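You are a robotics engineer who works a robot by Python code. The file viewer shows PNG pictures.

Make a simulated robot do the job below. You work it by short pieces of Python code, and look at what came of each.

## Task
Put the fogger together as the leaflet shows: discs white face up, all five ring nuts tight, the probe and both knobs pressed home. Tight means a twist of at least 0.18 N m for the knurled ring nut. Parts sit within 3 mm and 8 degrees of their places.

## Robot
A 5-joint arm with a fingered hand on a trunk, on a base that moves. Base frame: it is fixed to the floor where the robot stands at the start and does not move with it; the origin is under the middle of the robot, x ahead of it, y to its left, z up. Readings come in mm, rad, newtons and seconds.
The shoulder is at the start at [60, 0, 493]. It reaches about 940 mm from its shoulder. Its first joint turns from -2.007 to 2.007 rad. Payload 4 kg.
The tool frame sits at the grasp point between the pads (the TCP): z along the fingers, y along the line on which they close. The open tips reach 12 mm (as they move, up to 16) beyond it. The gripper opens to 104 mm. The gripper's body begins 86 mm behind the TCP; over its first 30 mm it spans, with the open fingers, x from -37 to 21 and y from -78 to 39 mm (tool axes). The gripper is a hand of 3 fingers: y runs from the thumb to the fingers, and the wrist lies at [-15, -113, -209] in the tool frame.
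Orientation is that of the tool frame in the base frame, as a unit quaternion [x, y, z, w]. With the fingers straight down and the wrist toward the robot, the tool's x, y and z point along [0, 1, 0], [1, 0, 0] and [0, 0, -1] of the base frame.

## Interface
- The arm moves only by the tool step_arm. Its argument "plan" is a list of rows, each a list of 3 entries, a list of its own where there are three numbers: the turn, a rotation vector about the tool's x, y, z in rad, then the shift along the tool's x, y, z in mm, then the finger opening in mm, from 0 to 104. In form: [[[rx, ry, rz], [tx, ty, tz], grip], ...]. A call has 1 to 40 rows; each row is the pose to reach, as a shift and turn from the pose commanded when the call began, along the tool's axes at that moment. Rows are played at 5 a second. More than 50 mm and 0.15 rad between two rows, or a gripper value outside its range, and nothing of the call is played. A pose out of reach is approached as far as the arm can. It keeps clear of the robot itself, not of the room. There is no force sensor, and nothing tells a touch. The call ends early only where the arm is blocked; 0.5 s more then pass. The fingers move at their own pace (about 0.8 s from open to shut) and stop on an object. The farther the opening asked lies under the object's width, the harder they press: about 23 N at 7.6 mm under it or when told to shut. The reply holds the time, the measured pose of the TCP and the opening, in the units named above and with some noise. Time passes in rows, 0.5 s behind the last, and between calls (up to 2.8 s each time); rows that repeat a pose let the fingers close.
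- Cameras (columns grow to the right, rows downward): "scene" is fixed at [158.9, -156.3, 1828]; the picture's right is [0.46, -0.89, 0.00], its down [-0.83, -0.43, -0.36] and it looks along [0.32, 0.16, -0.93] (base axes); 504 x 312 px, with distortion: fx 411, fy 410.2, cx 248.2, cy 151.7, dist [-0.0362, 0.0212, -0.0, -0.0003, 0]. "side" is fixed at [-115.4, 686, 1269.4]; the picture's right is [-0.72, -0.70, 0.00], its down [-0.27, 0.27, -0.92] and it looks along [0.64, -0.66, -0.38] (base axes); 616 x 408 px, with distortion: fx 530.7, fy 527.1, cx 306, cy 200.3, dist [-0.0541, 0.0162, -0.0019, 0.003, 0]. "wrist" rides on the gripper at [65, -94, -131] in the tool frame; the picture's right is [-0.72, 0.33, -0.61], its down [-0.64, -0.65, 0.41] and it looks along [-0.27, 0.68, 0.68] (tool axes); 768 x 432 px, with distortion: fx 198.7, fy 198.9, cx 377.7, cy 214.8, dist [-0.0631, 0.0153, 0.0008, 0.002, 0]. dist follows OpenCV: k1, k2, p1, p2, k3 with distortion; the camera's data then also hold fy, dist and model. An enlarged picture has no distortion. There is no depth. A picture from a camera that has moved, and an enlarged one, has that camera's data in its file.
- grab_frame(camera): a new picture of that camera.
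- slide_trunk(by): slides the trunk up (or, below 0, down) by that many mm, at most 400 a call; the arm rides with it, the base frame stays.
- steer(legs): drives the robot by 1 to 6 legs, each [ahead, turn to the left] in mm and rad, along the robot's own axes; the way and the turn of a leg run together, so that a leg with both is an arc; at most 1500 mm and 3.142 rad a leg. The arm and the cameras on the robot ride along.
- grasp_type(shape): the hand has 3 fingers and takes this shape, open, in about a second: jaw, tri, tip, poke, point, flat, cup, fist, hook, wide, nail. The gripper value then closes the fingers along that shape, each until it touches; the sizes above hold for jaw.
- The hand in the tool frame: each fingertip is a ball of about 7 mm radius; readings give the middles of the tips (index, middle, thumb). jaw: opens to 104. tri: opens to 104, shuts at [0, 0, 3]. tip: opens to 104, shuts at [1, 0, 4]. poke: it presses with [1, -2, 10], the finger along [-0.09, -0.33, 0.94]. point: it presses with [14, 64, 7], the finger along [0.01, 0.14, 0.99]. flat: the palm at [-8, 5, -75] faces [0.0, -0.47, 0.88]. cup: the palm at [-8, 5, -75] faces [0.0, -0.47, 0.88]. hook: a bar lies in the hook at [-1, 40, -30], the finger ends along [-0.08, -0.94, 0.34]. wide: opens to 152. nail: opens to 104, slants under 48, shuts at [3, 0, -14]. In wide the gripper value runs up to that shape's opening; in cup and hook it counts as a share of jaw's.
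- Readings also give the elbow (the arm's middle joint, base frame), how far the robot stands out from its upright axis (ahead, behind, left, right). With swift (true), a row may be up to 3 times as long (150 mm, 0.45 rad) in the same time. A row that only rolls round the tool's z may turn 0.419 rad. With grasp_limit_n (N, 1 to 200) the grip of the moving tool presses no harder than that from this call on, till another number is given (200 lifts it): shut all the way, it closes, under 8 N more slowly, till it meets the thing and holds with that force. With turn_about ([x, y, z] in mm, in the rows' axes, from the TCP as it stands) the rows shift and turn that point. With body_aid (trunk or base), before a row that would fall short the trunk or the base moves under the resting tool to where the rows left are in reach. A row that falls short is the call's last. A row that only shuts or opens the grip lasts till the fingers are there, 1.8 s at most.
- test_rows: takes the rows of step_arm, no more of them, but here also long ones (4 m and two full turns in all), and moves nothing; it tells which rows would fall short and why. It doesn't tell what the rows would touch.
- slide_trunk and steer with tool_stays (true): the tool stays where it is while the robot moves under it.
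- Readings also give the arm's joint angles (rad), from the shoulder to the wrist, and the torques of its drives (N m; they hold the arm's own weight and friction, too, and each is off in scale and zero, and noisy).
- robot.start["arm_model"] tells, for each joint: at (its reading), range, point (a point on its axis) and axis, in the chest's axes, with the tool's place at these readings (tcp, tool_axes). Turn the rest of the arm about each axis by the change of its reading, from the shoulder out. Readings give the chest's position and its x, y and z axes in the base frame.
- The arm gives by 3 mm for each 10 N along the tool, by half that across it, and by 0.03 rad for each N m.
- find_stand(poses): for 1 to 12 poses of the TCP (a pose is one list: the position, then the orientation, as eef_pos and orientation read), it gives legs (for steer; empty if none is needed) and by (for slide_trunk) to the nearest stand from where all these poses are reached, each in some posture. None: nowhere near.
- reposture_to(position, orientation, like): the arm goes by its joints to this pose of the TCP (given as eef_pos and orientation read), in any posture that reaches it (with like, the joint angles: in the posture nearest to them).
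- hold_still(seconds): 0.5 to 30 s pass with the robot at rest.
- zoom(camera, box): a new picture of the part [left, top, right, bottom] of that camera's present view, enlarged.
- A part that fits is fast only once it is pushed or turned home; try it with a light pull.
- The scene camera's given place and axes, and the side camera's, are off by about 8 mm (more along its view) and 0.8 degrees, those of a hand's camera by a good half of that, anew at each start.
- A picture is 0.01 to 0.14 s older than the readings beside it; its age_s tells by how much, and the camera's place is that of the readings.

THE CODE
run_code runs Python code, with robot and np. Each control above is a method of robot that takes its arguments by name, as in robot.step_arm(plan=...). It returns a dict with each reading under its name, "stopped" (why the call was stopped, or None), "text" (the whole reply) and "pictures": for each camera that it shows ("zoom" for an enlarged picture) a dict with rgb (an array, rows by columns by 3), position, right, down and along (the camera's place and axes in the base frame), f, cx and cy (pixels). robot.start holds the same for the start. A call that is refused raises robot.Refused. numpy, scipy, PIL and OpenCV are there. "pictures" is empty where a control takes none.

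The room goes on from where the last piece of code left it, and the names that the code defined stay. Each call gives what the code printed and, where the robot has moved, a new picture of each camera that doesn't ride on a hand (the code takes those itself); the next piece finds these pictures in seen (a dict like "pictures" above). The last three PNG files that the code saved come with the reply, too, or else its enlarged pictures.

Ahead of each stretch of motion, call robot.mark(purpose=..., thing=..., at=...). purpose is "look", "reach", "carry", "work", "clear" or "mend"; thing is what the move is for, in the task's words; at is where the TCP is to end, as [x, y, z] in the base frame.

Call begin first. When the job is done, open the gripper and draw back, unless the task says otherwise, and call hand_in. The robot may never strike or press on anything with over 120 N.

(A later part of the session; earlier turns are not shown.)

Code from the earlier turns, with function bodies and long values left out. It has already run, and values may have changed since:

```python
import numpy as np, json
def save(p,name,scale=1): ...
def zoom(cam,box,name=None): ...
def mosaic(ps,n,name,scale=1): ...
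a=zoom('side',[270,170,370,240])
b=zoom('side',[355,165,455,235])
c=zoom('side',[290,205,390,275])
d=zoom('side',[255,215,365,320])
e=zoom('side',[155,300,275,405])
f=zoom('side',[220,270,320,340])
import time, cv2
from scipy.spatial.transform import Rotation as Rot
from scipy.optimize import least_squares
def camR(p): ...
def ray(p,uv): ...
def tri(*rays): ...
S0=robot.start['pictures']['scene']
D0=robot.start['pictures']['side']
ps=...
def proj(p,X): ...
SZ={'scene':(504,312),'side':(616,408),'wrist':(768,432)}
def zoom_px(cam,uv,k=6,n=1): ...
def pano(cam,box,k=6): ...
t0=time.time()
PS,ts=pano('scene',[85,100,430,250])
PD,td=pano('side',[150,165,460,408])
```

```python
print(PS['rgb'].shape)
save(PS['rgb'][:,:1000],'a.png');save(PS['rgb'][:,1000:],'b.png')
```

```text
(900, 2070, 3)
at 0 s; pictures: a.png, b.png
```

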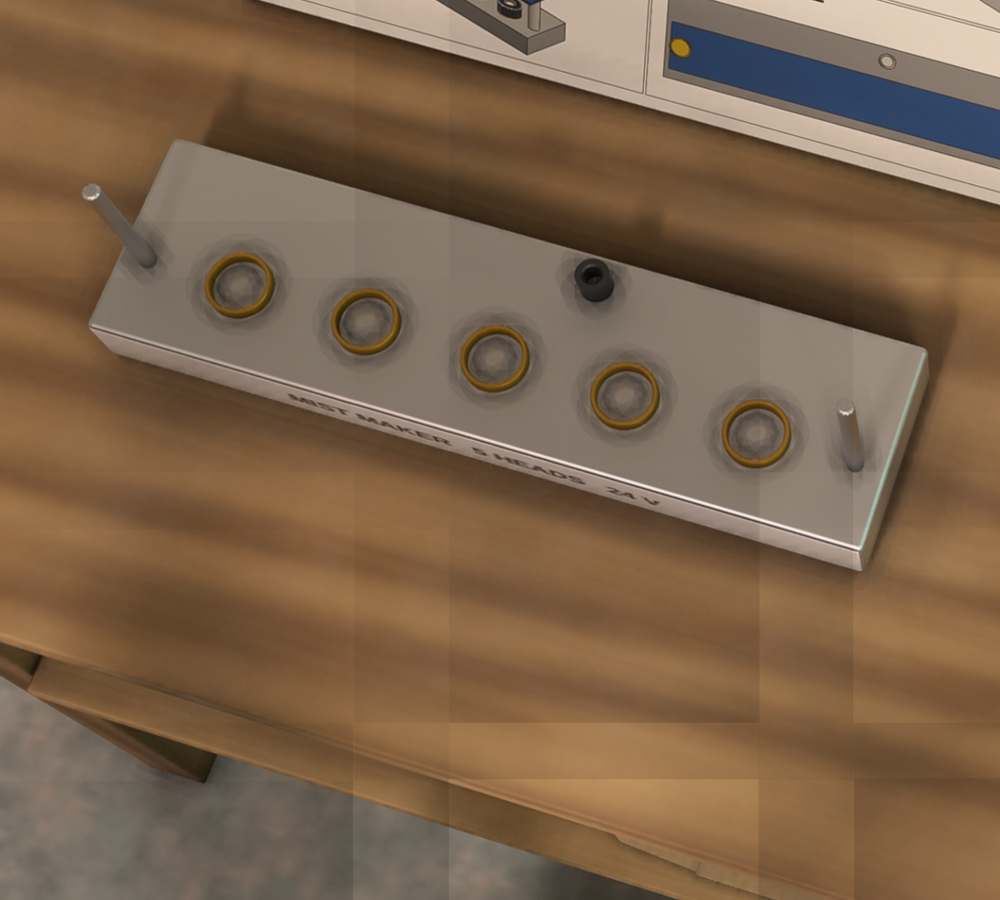

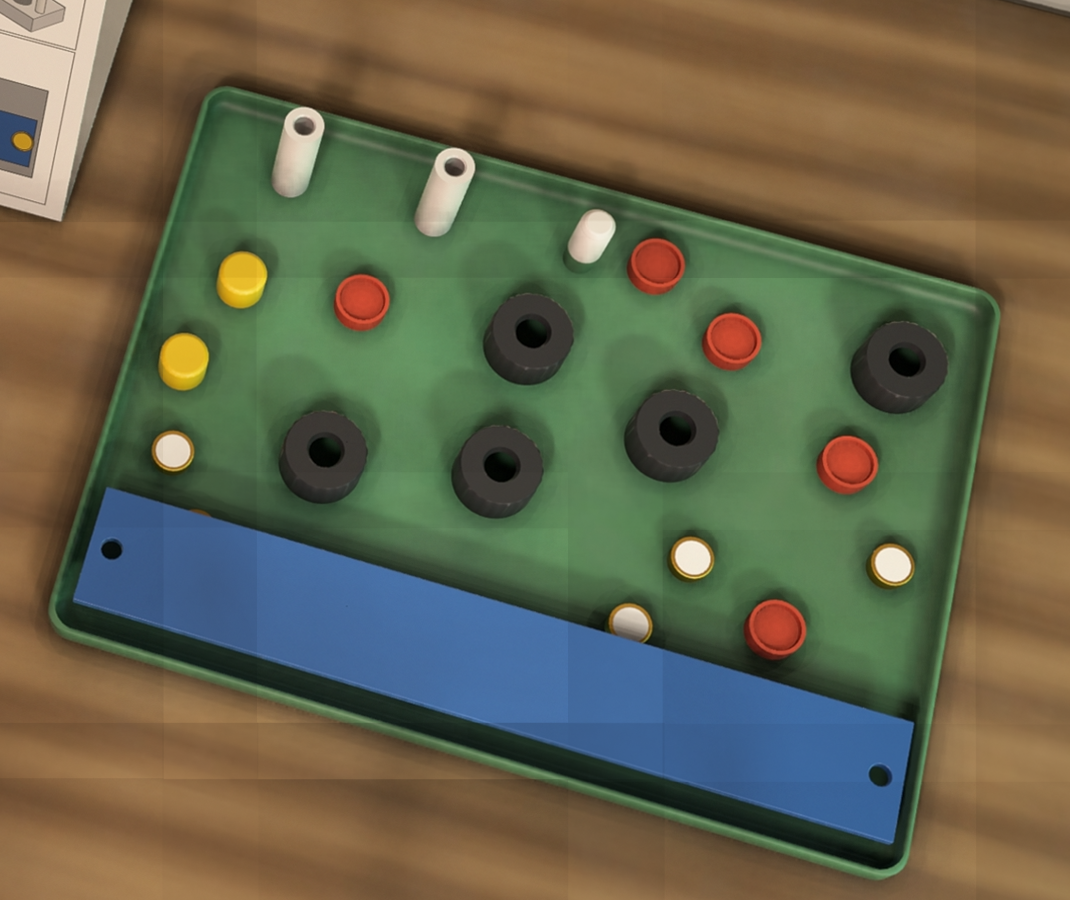

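```python
F={ # name: (scene px, side px, level group)
'ring1':((239,284),(446,1107),'ring'),'ring2':((365.5,320),(619,970),'ring'),'ring3':((494,357),(773,847.5),'ring'),'ring4':((624.5,394.5),(909.5,739.5),'ring'),'ring5':((756,432),(1032.5,642),'ring'),
'postL':((91,191),(274.5,943),'post'),'postR':((846,408),(1121.5,357),'post'),'sock':((593,275),(702,710),'sock'),
'sp1':((1304.5,125),(846.5,199),'sp'),'sp2':((1455,166),(954.5,141),'sp'),'probe':((1597,223),(1052,127),'probe'),
'knob1':((1242,273),(970,354),'knob'),'knob2':((1184,355),(1059.5,402),'knob'),
'disc1':((1172.5,450),(1176.5,448),'disc'),'disc2':((1692,556),(1430.5,215.5),'disc'),'disc3':((1892,564),(1471.5,139.5),'disc'),
'seal1':((1362.5,299),(1039.5,313),'seal'),'seal2':((1657,263),(1088,174),'seal'),'seal3':((1733,338),(1194,157.5),'seal'),'seal4':((1848.5,461.5),(1355,134.5),'seal'),'seal5':((1776.5,626.5),(1523,191.5),'seal'),
'nut1':((1326,450),(1230.5,340),'nut'),'nut2':((1501.5,464.5),(1293,259),'nut'),'nut3':((1533,331.5),(1140.5,219),'nut'),'nut4':((1677,428),(1290.5,177),'nut'),'nut5':((1906,358.5),(1265.5,80),'nut'),
'holeL':((1111.5,549),(1304.5,475.5),'cov'),'holeR':((1880,775),(1700.5,157),'cov'),
'cFL':((1074,599),(1364,512),'cov'),'cBL':((1107,487),(1220,468),'cov'),'cBR':((1914,721),(1649,137),'cov'),'cFR':((1893,841),(1773,163),'cov'),
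'bFL':((90,324),(389,1350),'base'),'bFR':((861,548),(1247,610),'base'),'bBR':((927,350),(972,522),'base'),'bBL':((175,139),(60,1178),'base'),
'l1':((681,47),(356,622),'l1'),'l2':((887,61),(546.5,421.5),'l2'),'l3':((1022,141),(713,409),'l3'),'l4':((1062,219),(805,486),'l4')}
def corr(p,c):
    q=dict(p);R=camR(p)@Rot.from_rotvec(c[:3]).as_matrix().T
    q['right'],q['down'],q['along']=R;q['position']=np.array(p['position'])+c[3:6];return q
names=list(F);groups=sorted({F[n][2] for n in names})
X0=np.array([tri(ray(PS,F[n][0]),ray(PD,F[n][1]))[0] for n in names])
def unpack(v):
    xy=v[12:12+2*len(names)].reshape(-1,2);z=dict(zip(groups,v[12+2*len(names):]))
    return v[:6],v[6:12],np.c_[xy,[z[F[n][2]] for n in names]]
def res(v):
    cs,cd,X=unpack(v)
    r=[(proj(corr(PS,cs),X)-[F[n][0] for n in names]).ravel(),(proj(corr(PD,cd),X)-[F[n][1] for n in names]).ravel()]
    for c in(cs,cd): r+= [c[:3]/0.009,c[3:]/7]
    return np.concatenate(r)
v0=np.r_[np.zeros(12),X0[:,:2].ravel(),[np.mean([X0[i,2] for i,n in enumerate(names) if F[n][2]==g]) for g in groups]]
s=least_squares(res,v0,x_scale=np.r_[[.001]*3,[1]*3,[.001]*3,[1]*3,np.ones(len(v0)-12)])
cs,cd,X=unpack(s.x);print(cs*[1e3,1e3,1e3,1,1,1],cd*[1e3,1e3,1e3,1,1,1],np.std(s.fun))
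W={n:X[i] for i,n in enumerate(names)}
N=len(names)
for i,n in enumerate(names):print(n,X[i],s.fun[2*i:2*i+2],s.fun[2*N+2*i:2*N+2*i+2])
print('pitch',np.linalg.norm(W['ring5']-W['ring1'])/4,np.linalg.norm(W['postL']-W['postR']),np.linalg.norm(W['holeL']-W['holeR']),np.linalg.norm(W['cFL']-W['cBL']),np.linalg.norm(W['cFL']-W['cFR']))
for a_,b_ in(('postL','postR'),('holeL','holeR')):
    d=W[a_]-W[b_];print(np.degrees(np.arctan2(-d[0],d[1])))
```

```text
[ 6.06 -3.79 -3.4  -0.72  4.37  6.71] [ 2.14  3.54  2.42  0.72 -4.37 -6.71] 0.43564507903833877
ring1 [373.45 340.99 797.52] [-0.14 -0.97] [0.44 0.19]
ring2 [384.7  280.41 797.52] [-0.24 -0.67] [0.34 0.01]
ring3 [396.03 219.37 797.52] [ 0.16 -0.64] [0.31 0.36]
ring4 [407.32 158.5  797.52] [-0.25 -0.76] [ 0.45 -0.03]
ring5 [418.61  97.52 797.52] [ 0.14 -0.28] [0.14 0.26]
postL [365.03 386.47 869.61] [0.31 0.6 ] [-0.28  0.03]
postR [426.72  52.34 869.61] [-0.21 -0.64] [ 0.44 -0.08]
sock [447.95 197.09 806.15] [-0.04 -0.34] [0.19 0.09]
sp1 [655.43 -58.21 819.4 ] [0.07 0.02] [-0.03  0.12]
sp2 [ 667.71 -127.15  819.4 ] [-0.05  0.14] [-0.09 -0.18]
probe [ 679.47 -195.33  802.87] [-0.03 -0.35] [0.28 0.13]
knob1 [594.28 -59.81 777.01] [-0.12 -0.54] [0.4  0.06]
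knob2 [545.47 -53.47 777.01] [ 0.04 -0.34] [0.22 0.21]
disc1 [504.73 -68.01 768.39] [ 0.36 -0.1 ] [-0.02  0.61]
disc2 [ 565.55 -295.51  768.39] [-0.05  0.25] [-0.19 -0.2 ]
disc3 [ 602.92 -375.87  768.39] [-0.26 -0.22] [ 0.3  -0.58]
seal1 [ 610.97 -114.48  769.77] [ 0.03 -0.49] [0.34 0.28]
seal2 [ 689.99 -229.34  769.77] [ 0.09 -0.14] [0.07 0.28]
seal3 [ 670.98 -274.23  769.77] [-0.03 -0.04] [ 0.04 -0.04]
seal4 [ 638.92 -342.04  769.77] [ 0.09 -0.35] [0.26 0.38]
seal5 [ 552.02 -340.02  769.77] [-0.23 -0.01] [ 0.1  -0.55]
nut1 [ 532.54 -129.95  779.49] [-0.15 -0.22] [ 0.2  -0.18]
nut2 [ 562.09 -202.67  779.49] [-0.2   0.03] [ 0.04 -0.43]
nut3 [ 627.92 -190.71  779.49] [ 0.24 -0.67] [0.43 0.82]
nut4 [ 614.1  -266.32  779.49] [0.05 0.07] [-0.07  0.09]
nut5 [ 692.47 -346.81  779.49] [0.05 0.79] [-0.7 -0.3]
holeL [447.52 -64.85 779.69] [ 0.73 -0.52] [0.18 1.31]
holeR [ 507.68 -400.52  779.69] [ 0.09 -0.47] [0.39 0.33]
cFL [419.21 -59.67 779.69] [-0.76 -0.25] [ 0.34 -1.09]
cBL [471.59 -50.37 779.69] [-0.13  0.78] [-0.49 -0.46]
cBR [ 535.93 -405.67  779.69] [-0.19  0.62] [-0.49 -0.67]
cFR [ 483.3  -415.1   779.69] [0.22 0.56] [-0.61  0.47]
bFL [326.59 392.4  791.12] [0.6  1.57] [-0.69 -0.05]
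bFR [393.78  31.69 791.12] [0.25 1.54] [-1.   -0.09]
bBR [489.13  49.17 791.12] [0.08 0.61] [-0.39 -0.12]
bBL [421.96 411.24 791.12] [-0.79 -0.26] [ 0.18 -0.44]
l1 [570.35 222.98 794.33] [0.05 0.28] [-0.15 -0.08]
l2 [599.31 127.24 815.08] [0.03 0.15] [-0.09 -0.05]
l3 [600.01  57.39 794.61] [0.06 0.42] [-0.27 -0.13]
l4 [586.74  28.9  760.21] [0.09 0.8 ] [-0.52 -0.24]
pitch 61.905319177839154 339.77900775015206 341.0252452697303 53.20372865575959 361.15721469704954
10.460980599421973
10.16102214173557
at 0 s; pictures: none, as the robot has not moved
```

```python
CS,CD=cs.copy(),cd.copy()
def onz(p,uv,z):
    o,d=ray(p,uv);return o+d*(z-o[2])/d[2]
Sc=corr(S0,CS);Dc=corr(D0,CD);PSc=corr(PS,CS);PDc=corr(PD,CD)
nrm=np.array([np.cos(np.radians(10.4)),np.sin(np.radians(10.4)),0]);lat=np.array([-nrm[1],nrm[0],0])
for n,uv in [('FL',(17,190)),('BL',(102,20)),('BR',(484,113)),('F',(300,278)),('R',(466,290))]:
    X=onz(Sc,uv,756);print(n,X,X@nrm,X@lat)
for uv in [(0,635),(600,815)]:
    X=onz(PSc,uv,756);print(X,X@nrm,X@lat)
for n in W: print(n,round(W[n]@nrm,1),round(W[n]@lat,1),round(W[n][2],1),end=' | ')
a=zoom('scene',[0,156,330,312]);b=zoom('side',[400,30,616,220]);c=zoom('side',[340,200,616,408]);d=zoom('scene',[250,156,504,312])
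mosaic([a,d,b,c],2,'a.png',1.4)
```

```text
FL [138.76 556.93 756.  ] 237.01139461507182 522.7291189641188
BL [721.51 676.73 756.  ] 831.8231728934388 535.3659438269282
BR [ 955.83 -518.89  756.  ] 846.4569456804809 -682.9064954835618
F [ 284.51 -229.51  756.  ] 238.40656529731382 -277.09947442960305
R [ 447.19 -613.92  756.  ] 329.01553714843055 -684.5595880483366
[190.92 361.78 756.  ] 253.09187314806394 321.3743109437528
[244.58  82.47 756.  ] 255.45249810344487 36.964273247375
ring1 428.9 268.0 797.5 | ring2 429.0 206.4 797.5 | ring3 429.1 144.3 797.5 | ring4 429.2 82.4 797.5 | ring5 429.3 20.3 797.5 | postL 428.8 314.2 869.6 | postR 429.2 -25.6 869.6 | sock 476.2 113.0 806.2 | sp1 634.2 -175.6 819.4 | sp2 633.8 -245.6 819.4 | probe 633.0 -314.8 802.9 | knob1 573.7 -166.1 777.0 | knob2 526.9 -151.1 777.0 | disc1 484.2 -158.0 768.4 | disc2 502.9 -392.8 768.4 | disc3 525.2 -478.5 768.4 | seal1 580.3 -222.9 769.8 | seal2 637.3 -350.1 769.8 | seal3 610.5 -390.9 769.8 | seal4 566.7 -451.8 769.8 | seal5 481.6 -434.1 769.8 | nut1 500.3 -223.9 779.5 | nut2 516.3 -300.8 779.5 | nut3 583.2 -300.9 779.5 | nut4 555.9 -372.8 779.5 | nut5 618.5 -466.1 779.5 | holeL 428.5 -144.6 779.7 | holeR 427.0 -485.6 779.7 | cFL 401.5 -134.4 779.7 | cBL 454.8 -134.7 779.7 | cBR 453.9 -495.8 779.7 | cFR 400.4 -495.5 779.7 | bFL 392.1 327.0 791.1 | bFR 393.0 -39.9 791.1 | bBR 490.0 -39.9 791.1 | bBL 489.3 328.3 791.1 | l1 601.2 116.4 794.3 | l2 612.4 17.0 815.1 | l3 600.5 -51.9 794.6 | l4 582.3 -77.5 760.2 |
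at 0 s; pictures: a.png
```

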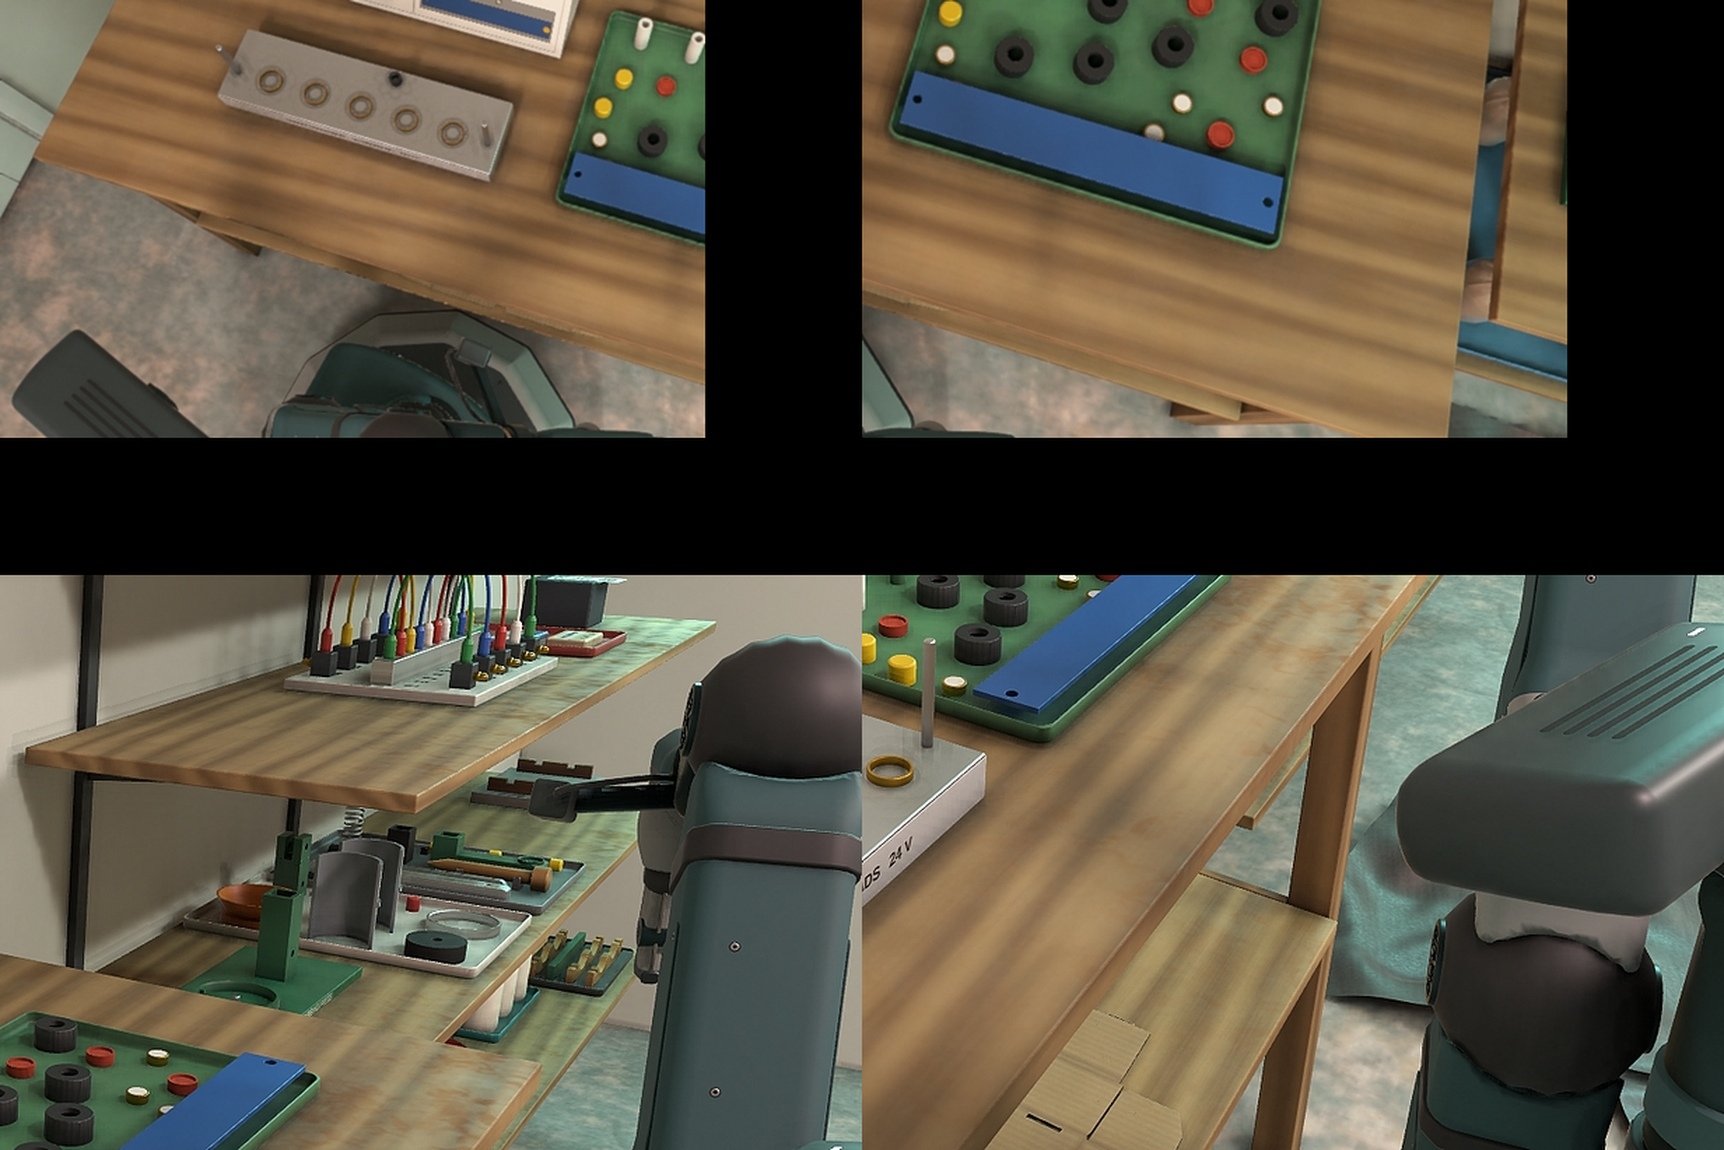

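```python
ac,dc_,bc,cc=corr(a,CS),corr(d,CS),corr(b,CD),corr(c,CD)
X,e=tri(ray(dc_,(1240/1.4-616,418/1.4)),ray(cc,(1335/1.4-616,922/1.4-411)));print('shelf corner',X,e,X@nrm,X@lat)
zs=X[2]
X=onz(ac,(197/1.4,222/1.4),zs);print('shelf left',X,X@nrm,X@lat)
X=onz(ac,(257/1.4,254/1.4),0);print('leg foot',X,X@nrm,X@lat)
for uv in [(380,312),(463,311),(530,347),(575,420),(312,347),(287,395)]:
    print(uv,[onz(ac,np.array(uv)/1.4,z)[:2] for z in(50,150,250,350)])
X,e=tri(ray(ac,(78/1.4,331/1.4)),ray(cc,(1420/1.4-616,762/1.4-411)));print('head',X,e)
X,e=tri(ray(ac,(14/1.4,400/1.4)),ray(cc,(1645/1.4-616,795/1.4-411)));print('head',X,e)
AM=robot.start['arm_model']
JI=[0,1,3,5,6]
q0=np.array(AM['at'])[JI];JP=np.array(AM['point'])[JI];JA=np.array(AM['axis'])[JI];JA/=np.linalg.norm(JA,axis=1)[:,None]
JR=np.array(AM['range'])[JI]
u_,s_,vt_=np.linalg.svd(np.array(AM['tool_axes']).T);R0=u_@vt_;P0=np.array(AM['tcp'])
def fk_chest(q,full=False):
    R=np.eye(3);t=np.zeros(3);pts=[]
    for i in range(5):
        pts.append(R@JP[i]+t)
        Ri=Rot.from_rotvec(JA[i]*(q[i]-q0[i])).as_matrix()
        t=R@(JP[i]-Ri@JP[i])+t;R=R@Ri
    if full: return R@P0+t,R@R0,pts
    return R@P0+t,R@R0
p,R,pts=fk_chest(np.array(robot.start['joint angles'])[JI],True)
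print(p+robot.start['chest position'],robot.start['eef_pos'],Rot.from_matrix(R).as_quat(),robot.start['orientation'])
np.set_printoptions(precision=4)
p,R,pts=fk_chest(np.zeros(5),True);print(p,R,np.array(pts))
print('roll axis in tool',R0.T@JA[4],'wrist in tool',R0.T@(JP[3]-P0),R0.T@(JP[4]-P0))
np.set_printoptions(precision=2)
print(robot.start['text'])
```

```text
shelf corner [ 382.64 -560.51  350.22] [1.6430698171931408, 1.6430698171931275] 275.16783843902573 -620.3796896911617
shelf left [185.64 519.83 350.22] 276.42706410688595 477.77635993244405
leg foot [193.62 525.56   0.  ] 285.3170592528273 481.97027708255433
(380, 312) [array([208.3 , 222.41]), array([205.49, 201.43]), array([202.68, 180.46]), array([199.87, 159.48])]
(463, 311) [array([286.17,  75.3 ]), array([279.  ,  62.56]), array([271.83,  49.83]), array([264.65,  37.1 ])]
(530, 347) [array([285.91, -76.02]), array([278.75, -80.28]), array([271.59, -84.53]), array([264.44, -88.78])]
(575, 420) [array([ 205.6 , -214.61]), array([ 202.94, -211.1 ]), array([ 200.29, -207.59]), array([ 197.63, -204.07])]
(312, 347) [array([ 88.64, 307.36]), array([ 92.54, 281.63]), array([ 96.43, 255.89]), array([100.33, 230.16])]
(287, 395) [array([ -9.5 , 302.22]), array([ -0.1 , 276.77]), array([  9.29, 251.32]), array([ 18.69, 225.88])]
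head [  39.61  253.12 1022.07] [1.6202103824651932, 1.620210382465164]
head [ -28.62  257.51 1040.29] [0.8050842727722493, 0.8050842727722864]
[ 183.87 -255.05 1020.88] [184.0, -254.8, 1022.9] [0.95 0.18 0.06 0.24] [0.953, 0.177, 0.064, 0.239]
[ 95.2194  15.0273 929.4652] [[-0.0001 -0.7987  0.6018]
 [ 1.     -0.0001 -0.    ]
 [ 0.0001  0.6018  0.7987]] [[ 60.       0.     -99.9   ]
 [ 59.9908  -0.0061   0.1   ]
 [ 97.395    0.0079 339.4572]
 [ 59.9955  -0.0426 694.0591]
 [ 59.9524  -0.0846 764.0434]]
roll axis in tool [-0.      0.6019  0.7986] wrist in tool [ -15.0864 -113.5239 -209.2093] [ -15.1217  -71.3748 -153.341 ]
time_s: 0.0
eef_pos: [184.0, -254.8, 1022.9]
orientation: [0.953, 0.177, 0.064, 0.239]
width: 103.8
shape: jaw
fingertips: [[6.2, 58.1, 2.5], [-10.8, 59.2, 4.1], [0.5, -58.9, 1.7]]
joint angles: [1.175, -0.311, 0.0, 0.853, 0.0, 1.452, 0.042]
joint torques: [-0.21, -0.3, -0.02, -5.4, 0.05, -0.7, 0.06]
elbow: [31.9, 62.4, 825.7]
trunk travel left (down, up): [-6.0, 984.0]
robot x, y, heading: [3.3, 1.5, 0.002]
stands out: [286.0, 286.0, 326.0, 326.0]
chest position: [-0.6, -0.2, 491.4]
chest axes: [[1.0, 0.0, 0.0], [0.0, 1.0, -0.0001], [0.0, 0.0001, 1.0]]
at 0 s; pictures: none, as the robot has not moved
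```

```python
def enh(im,g=0.45):
    return (255*(im/255.)**g).astype(np.uint8)
ps=[zoom_px('side',uv,9,n=4) for uv in [(375,243),(405,222),(432,200)]]+[zoom_px('scene',(285,187),12,n=4),zoom_px('scene',(357,207),12,n=4),zoom_px('scene',(305,210),7,n=4)]
mosaic([enh(p['rgb'],0.6) for p in ps],2,'a.png',1.4)
ps=[zoom_px('wrist',uv,6,n=3) for uv in [(64,235),(170,205)]]
mosaic([enh(p['rgb'],0.55) for p in ps],2,'b.png',1.2)
for nm,uv,z in [('d4',(1630,625),768.4),('d5rim',(1198,510),768.4)]:
    X=onz(PSc,uv,z);print(nm,X,X@nrm,X@lat)
X,e=tri(ray(PSc,(1062,627)),ray(PDc,(1385,551)));print('rim FL',X,e,X@nrm,X@lat)
for uv in [(1300,700),(1700,822),(1960,560),(1130,370),(1600,187)]:
    Y=onz(PSc,uv,X[2]);print(uv,Y@nrm,Y@lat)
```

```text
d4 [ 523.68 -282.64  768.4 ] 464.05476417585214 -372.5307248573007
d5rim [484.3  -90.33 768.4 ] 460.0367245606217 -176.2718233414091
rim FL [409.04 -59.56 768.72] [0.9337194196933772, 0.9337194196934161] 391.57248818014995 -132.42520684729703
(1300, 700) 389.3823631801471 -241.26507643734513
(1700, 822) 387.60234326711185 -418.29550947355796
(1960, 560) 535.5483591673765 -507.2351974062648
(1130, 370) 515.5677031202388 -129.04905021287928
(1600, 187) 668.1924396464466 -316.96166251163584
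at 0 s; pictures: a.png, b.png
```

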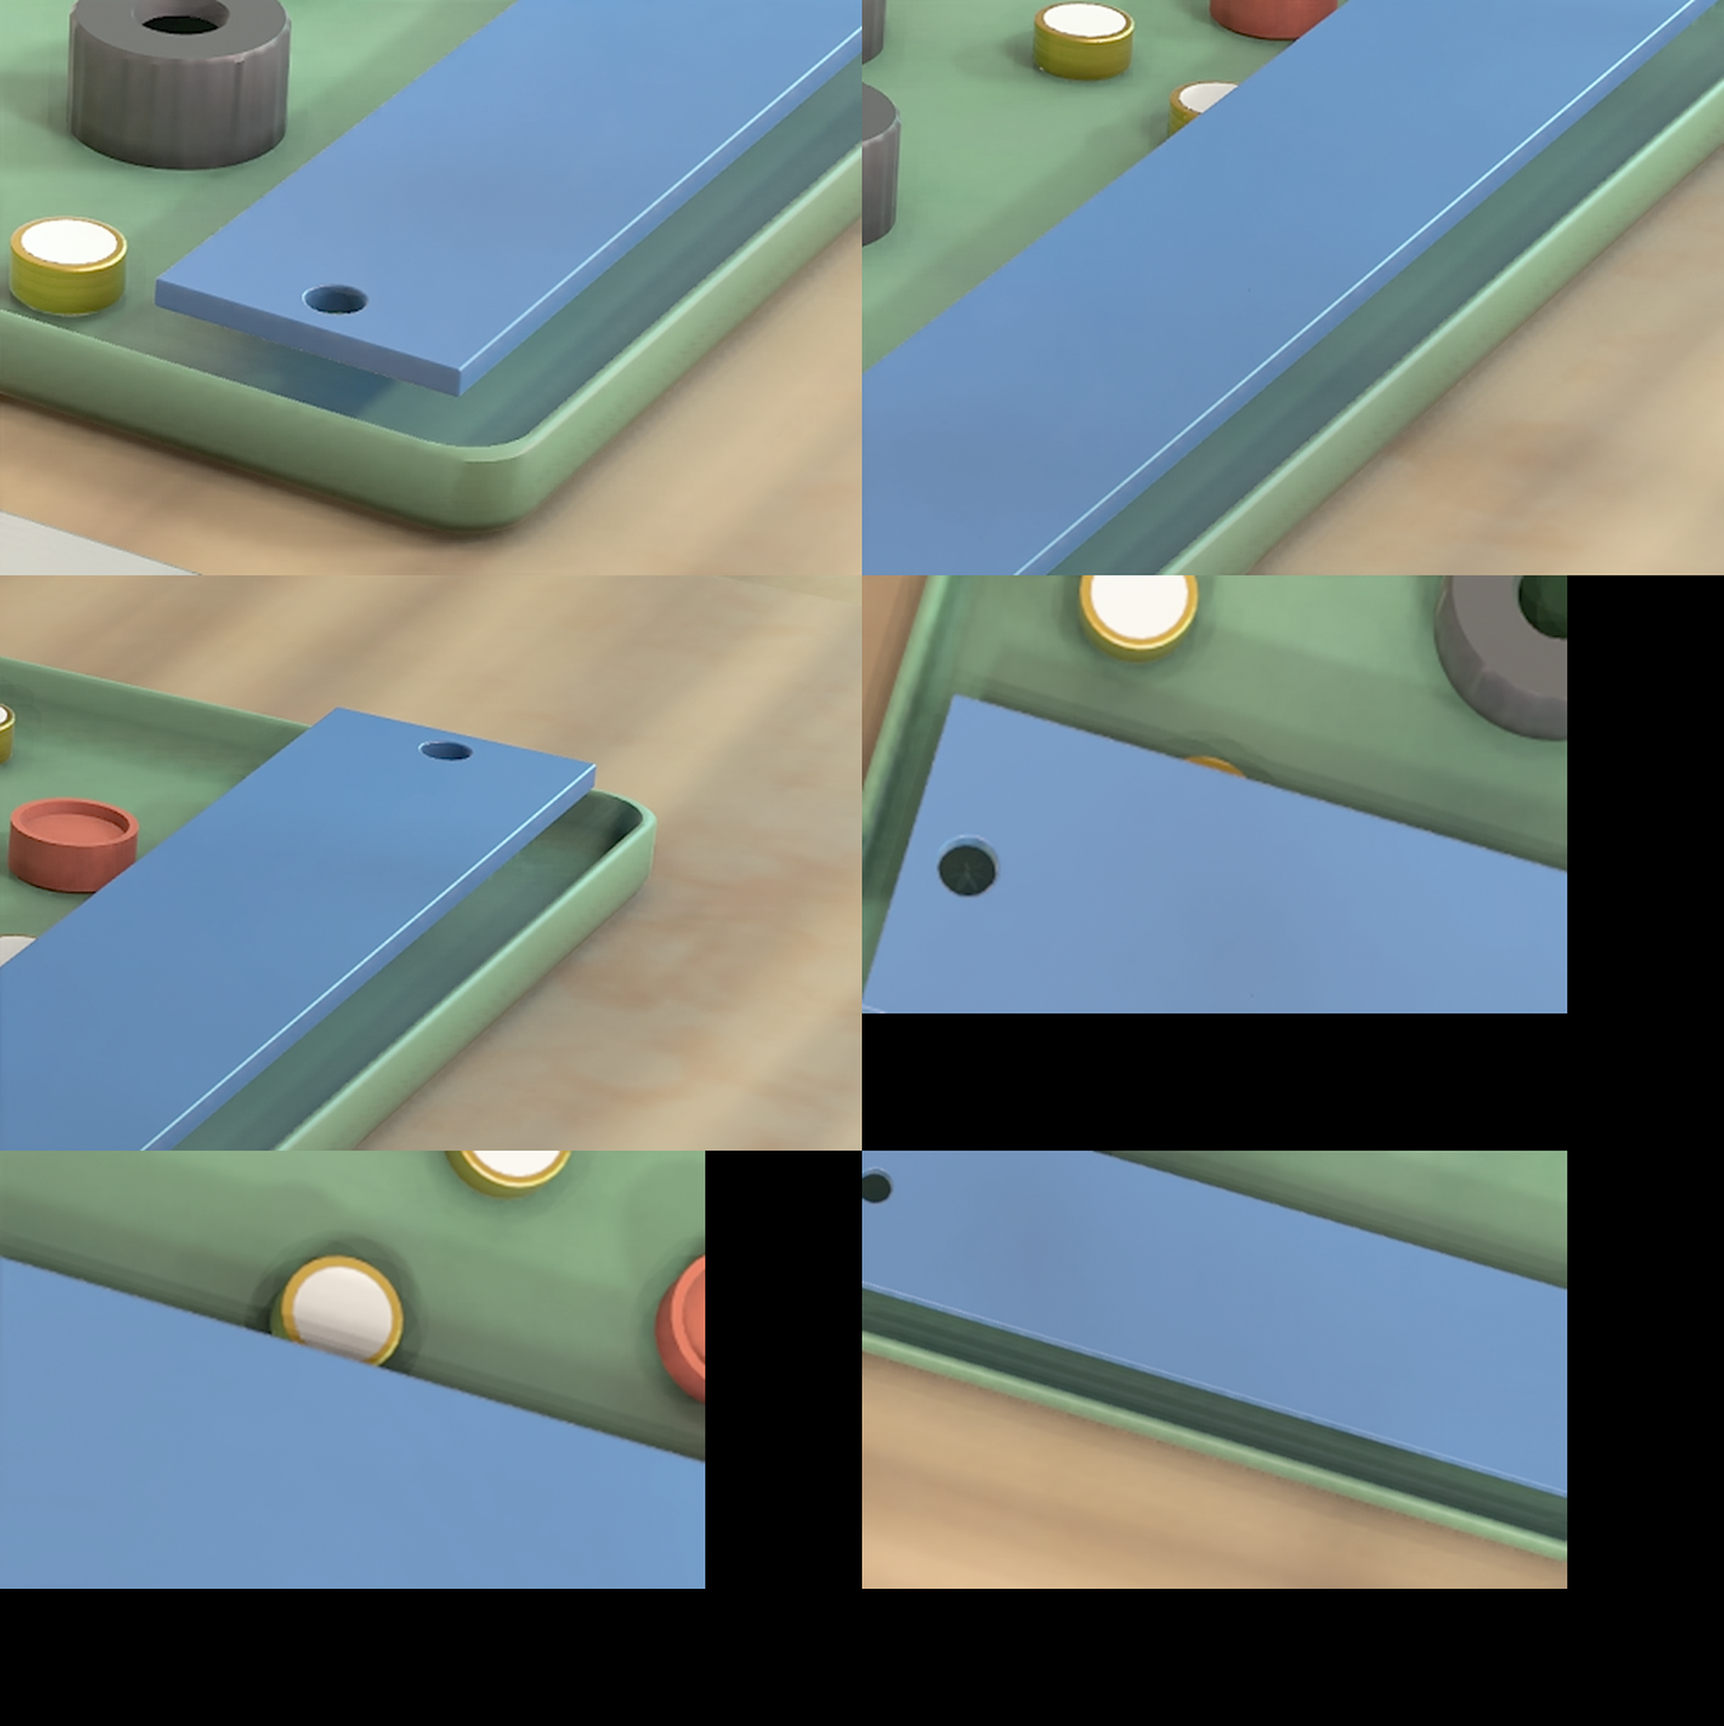

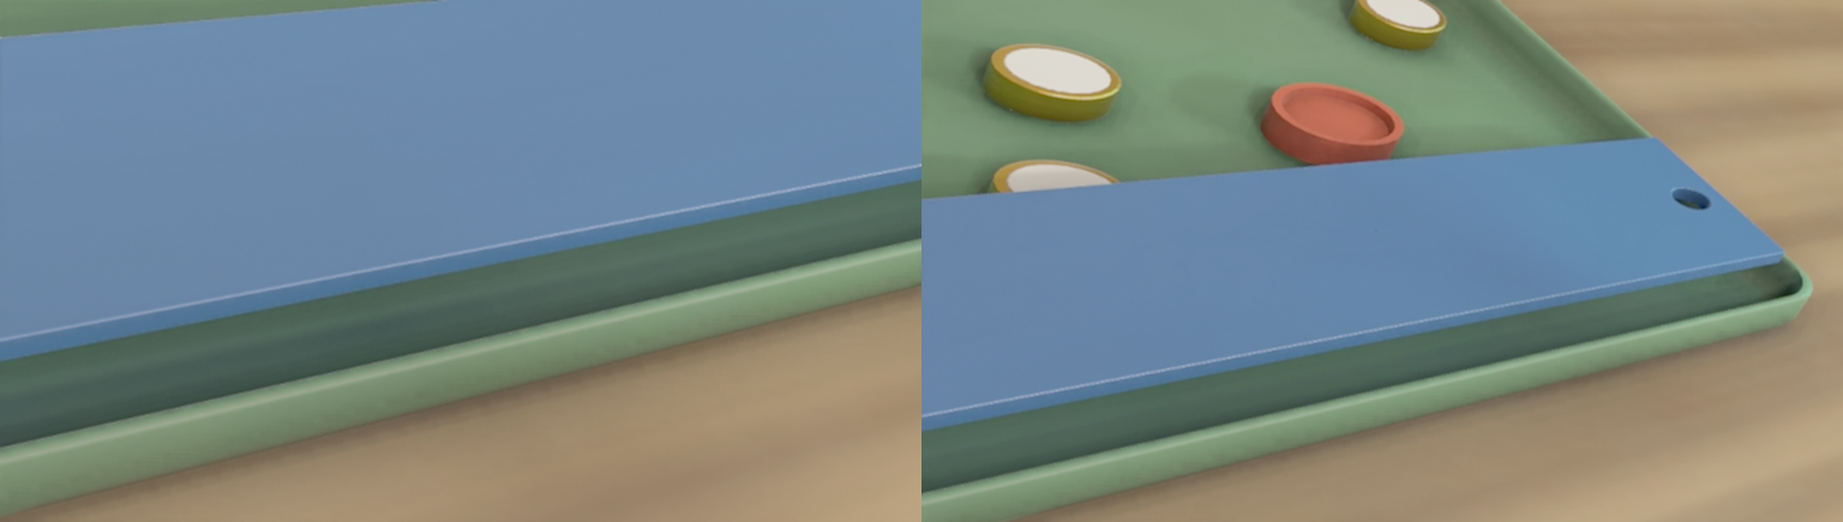

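```python
r=robot.grab_frame(camera='wrist');print({k:v for k,v in r.items() if k!='pictures'})
rs=[robot.grab_frame(camera='wrist') for i in range(8)]
for r in rs: print(r.get('time_s'),r.get('eef_pos'),r.get('orientation'),r.get('robot x, y, heading'),r.get('chest position'),r['pictures']['wrist']['position'],np.round(r['pictures']['wrist']['along'],4).tolist())
w0=rs[0]['pictures']['wrist']
for uv in [(300,420),(280,380),(255,295),(350,420),(300,255)]: X=onz(w0,uv,0);print(uv,X,X@nrm,X@lat)
r=robot.test_rows(plan=[[[0,0,0],[0,0,10],104],[[0,0,0.02],[0,0,10],104],[[0,0,0.05],[0,0,10],104],[[0,0,0.1],[0,0,10],104]]);print(r)
```

```text
{'stopped': None, 'text': 'taken', 'taken': ''}
None None None None None [ 188.5  -98.5 1094.6] [0.1038, -0.9545, -0.2797]
None None None None None [ 188.5  -98.5 1094.6] [0.1038, -0.9545, -0.2797]
None None None None None [ 188.5  -98.5 1094.6] [0.1038, -0.9545, -0.2797]
None None None None None [ 188.5  -98.5 1094.6] [0.1038, -0.9545, -0.2797]
None None None None None [ 188.5  -98.5 1094.6] [0.1038, -0.9545, -0.2797]
None None None None None [ 188.5  -98.5 1094.6] [0.1038, -0.9545, -0.2797]
None None None None None [ 188.5  -98.5 1094.6] [0.1038, -0.9545, -0.2797]
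None None None None None [ 188.5  -98.5 1094.6] [0.1038, -0.9545, -0.2797]
(300, 420) [-130.69 -684.9     0.  ] -252.18151723268514 -650.0607364371803
(280, 380) [  49.85 -725.62    0.  ] -81.95776787340229 -722.7003556785448
(255, 295) [ 466.64 -901.11    0.  ] 296.3051199998 -970.5408571609935
(350, 420) [-358.58 -850.24    0.  ] -506.17435274117753 -771.54270631236
(300, 255) [  562.41 -1410.41     0.  ] 298.56083206884693 -1488.7601043855577
{'stopped': None, 'text': 'would fall short: row 1, 2, 3, 4 (row 1: joint 2 at its end (1 is at the shoulder); short by 7.0 mm and 0.0 rad; no clear posture reaches the last pose from here; with body_aid the robot looks for a place from which the rows are in reach)\nfingertips at the last pose, as now bent (base frame): [[206.0, -309.0, 1038.0], [190.0, -315.0, 1036.0], [175.0, -210.0, 983.0]]', 'would fall short': 'row 1, 2, 3, 4 (row 1: joint 2 at its end (1 is at the shoulder); short by 7.0 mm and 0.0 rad; no clear posture reaches the last pose from here; with body_aid the robot looks for a place from which the rows are in reach)', 'fingertips at the last pose, as now bent (base frame)': [[206.0, -309.0, 1038.0], [190.0, -315.0, 1036.0], [175.0, -210.0, 983.0]], 'pictures': {}}
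at 0 s; pictures: scene, side
```

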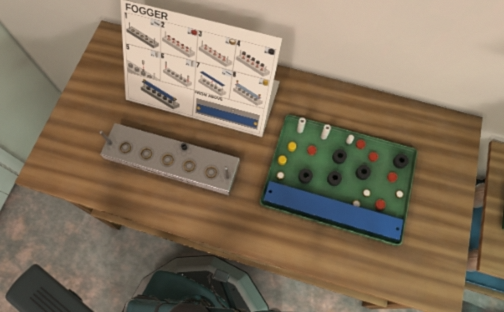

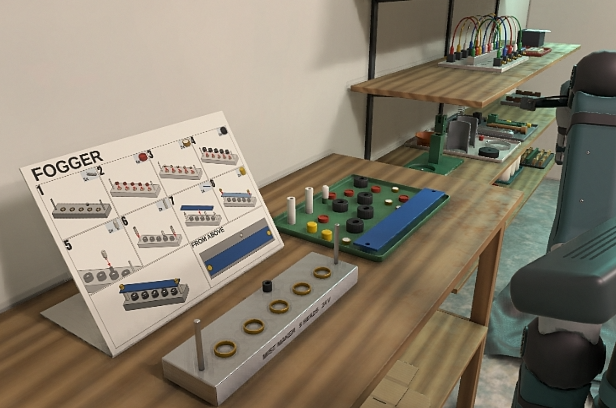

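```python
WT=np.array([-15.1,-113.5,-209.2]);CA,SA=0.6019,0.7986
def nl(n,l,z): return n*nrm+l*lat+np.array([0,0,z])
def tonl(X): X=np.array(X,float); return np.array([X@nrm,X@lat,X[2]])
class St: pass
S=St();S.log=[];S.grip=104.
def meas(r): return np.array(r['eef_pos'],float),Rot.from_quat(r['orientation']).as_matrix()
def upd_chest(r,reset=False):
    C=np.array(r['chest position'],float);A=np.array(r['chest axes'],float)
    sh=C+60*A[0]
    if reset or not hasattr(S,'shs'): S.shs=[]
    S.shs.append(sh);S.sh=np.mean(S.shs,0);S.sh[2]=sh[2];S.head=np.arctan2(A[0][1],A[0][0])
def sync(r):
    S.P,S.R=meas(r);upd_chest(r,True);S.r=r;S.log.append(('sync',S.P.copy(),S.R.copy(),{k:v for k,v in r.items() if k not in('pictures','text')}))
def orient(p,psi=0.,beta=0.,yaw=None):
    al=np.arctan2(p[1]-S.sh[1],p[0]-S.sh[0])
    for i in range(30):
        ps=psi if yaw is None else yaw-al
        A_,B_=np.cos(beta)*np.cos(ps),np.sin(beta)
        th=np.arcsin(np.clip(CA/np.hypot(A_,B_),-1,1))-np.arctan2(B_,A_)
        a=np.array([np.sin(th),0,-np.cos(th)]);y=np.array([np.cos(beta)*np.cos(ps),np.cos(beta)*np.sin(ps),-np.sin(beta)])
        z=(a-CA*y)/SA;z/=np.linalg.norm(z);x=np.cross(y,z)
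        Rl=np.c_[x,y,z];off=(Rl@WT)[1]
        d=np.hypot(p[0]-S.sh[0],p[1]-S.sh[1])
        al=np.arctan2(p[1]-S.sh[1],p[0]-S.sh[0])+np.arcsin(off/d)
    return Rot.from_rotvec([0,0,al]).as_matrix()@Rl
def psibeta(p,R):
    w=p+R@WT;al=np.arctan2(w[1]-S.sh[1],w[0]-S.sh[0]);y=R[:,1]
    a=R@np.array([0,CA,SA]);al=np.arctan2(a[1],a[0])
    return (np.arctan2(y[1],y[0])-al+np.pi)%(2*np.pi)-np.pi,-np.arcsin(y[2])
def rows_of(path):
    return [[Rot.from_matrix(S.R.T@R).as_rotvec().tolist(),(S.R.T@(p-S.P)).tolist(),float(g)] for p,R,g in path]
def brief(r):
    P,R=meas(r)
    print('t',r['time_s'],'stop',r['stopped'],'tcp',P,'nl',tonl(P),'dP',P-S.P,'dR',1e3*Rot.from_matrix(R@S.R.T).as_rotvec(),'w',r['width'],'tips',r['fingertips'],'q',np.array(r['joint angles'])[JI].tolist(),'tq',np.array(r['joint torques'])[JI].tolist(),'chest',r['chest position'])
def run(path,quiet=False,**kw):
    assert len(path)<=40
    r=robot.step_arm(plan=rows_of(path),**kw)
    S.P,S.R,S.grip=path[-1][0].copy(),path[-1][1].copy(),path[-1][2]
    upd_chest(r);S.r=r;S.log.append(('step',S.P.copy(),S.R.copy(),{k:v for k,v in r.items() if k not in('pictures','text')}))
    if not quiet or r['stopped']: brief(r)
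    extra=[k for k in r if k not in robot.start]
    if extra: print({k:r[k] for k in extra})
    return r
def test(path):
    r=robot.test_rows(plan=rows_of(path));print(r['text']);return r
sync(robot.start)
COV=(W['holeL']+W['holeR'])/2
START_W=[zoom_px('wrist',uv,5) for uv in [(76,150),(150,175)]]
robot.mark(purpose='reach',thing='blue cover (it lies over two discs)',at=(COV+[0,0,2]).tolist())
r=robot.steer(legs=[[0,np.radians(80.4)],[-411,0]])
sync(r);brief(r);print(r['text']);print('shoulder nl',tonl(S.sh),np.degrees(S.head))
```

```text
t 6.0 stop None tcp [ 215.1 -263.3 1021.6] nl [ 164.04 -297.8  1021.6 ] dP [0. 0. 0.] dR [0. 0. 0.] w 103.8 tips [[6.2, 58.1, 2.5], [-10.8, 59.2, 4.1], [0.5, -58.9, 1.7]] q [1.175, -0.309, 0.853, 1.452, 0.042] tq [0.27, -0.01, -5.59, -0.68, 0.01] chest [-65.9, -406.7, 492.7]
time_s: 6.0
eef_pos: [215.1, -263.3, 1021.6]
orientation: [0.61, 0.753, 0.205, 0.14]
width: 103.8
shape: jaw
fingertips: [[6.2, 58.1, 2.5], [-10.8, 59.2, 4.1], [0.5, -58.9, 1.7]]
joint angles: [1.175, -0.309, 0.0, 0.853, 0.0, 1.452, 0.042]
joint torques: [0.27, -0.01, -0.06, -5.59, 0.0, -0.68, 0.01]
elbow: [-121.2, -366.1, 828.4]
trunk travel left (down, up): [-6.0, 984.0]
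robot x, y, heading: [-69.5, -408.4, 1.414]
stands out: [286.0, 286.0, 326.0, 326.0]
chest position: [-65.9, -406.7, 492.7]
chest axes: [[0.1578, 0.9875, -0.0001], [-0.9875, 0.1578, -0.0001], [-0.0001, 0.0001, 1.0]]
shoulder nl [-118.23 -331.55  492.69] 80.92103799241735
at 6 s; pictures: scene, side, 124_zoom.png, 125_zoom.png
```

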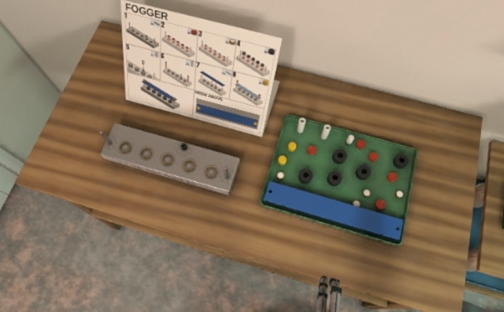

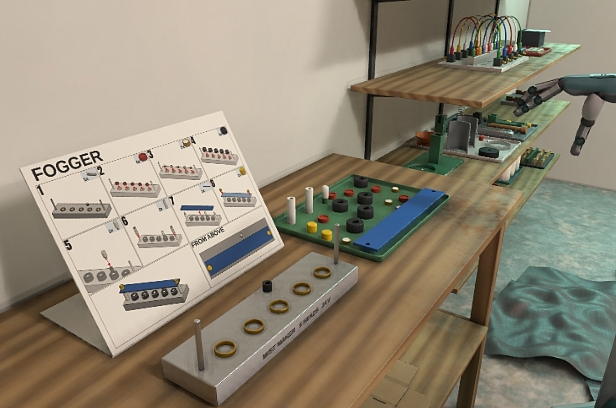

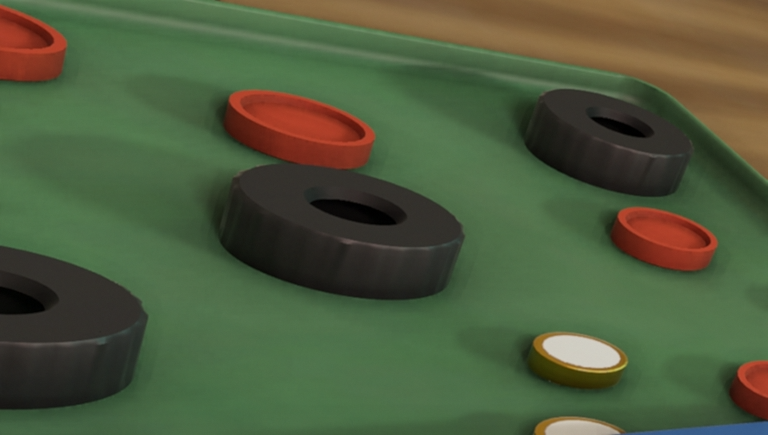

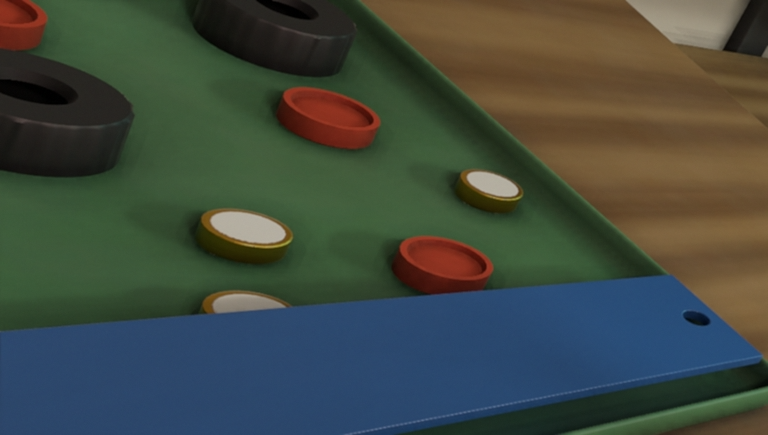

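```python
def tips_world(r):
    P,R=meas(r);return P+np.array(r['fingertips'])@R.T
def draw(p,X,rad=None,col=(0,255,255),im=None):
    im=p['rgb'].copy() if im is None else im
    X=np.atleast_2d(X);uv=proj(p,X)
    for x,u in zip(X,uv):
        if not np.all(np.abs(u)<1e4): continue
        c=(int(round(u[0]*16)),int(round(u[1]*16)))
        if rad: cv2.circle(im,c,int(16*rad*p['f']/((x-p['position'])@np.array(p['along']))),col,1,cv2.LINE_AA,4)
        else: cv2.circle(im,c,24,col,-1,cv2.LINE_AA,4)
    return im
def look(cam,X,k=6,n=1):
    base={'scene':Sc,'side':Dc}[cam];c={'scene':CS,'side':CD}[cam]
    p=zoom_px(cam,proj(base,X)[0],k,n);q=corr(p,c);q['raw']={a:p[a] for a in('position','right','down','along')};return q
T=tips_world(S.r)
a=look('side',T.mean(0)+[-30,0,30],3.5);b=look('scene',T[:2].mean(0),6)
mosaic([draw(a,T,7),draw(b,T,7)],2,'a.png',1.5)
w=robot.grab_frame(camera='wrist')['pictures']['wrist']
save(draw(w,T,7,im=draw(w,np.array(list(W.values())))),'b.png',2)
P,R=meas(S.r);print(R.T@(w['position']-P),camR(w)@R)
P,R=meas(robot.start);w_=robot.start['pictures']['wrist'];print(R.T@(w_['position']-P),np.round(camR(w_)@R,4).tolist())
```

```text
[  62.42  -93.43 -131.86] [[-0.72  0.33 -0.61]
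 [-0.64 -0.65  0.4 ]
 [-0.27  0.68  0.68]]
[  64.33  -93.03 -129.61] [[-0.7208, 0.3278, -0.6107], [-0.6405, -0.6518, 0.4061], [-0.2649, 0.6839, 0.6798]]
at 6 s; pictures: a.png, b.png
```

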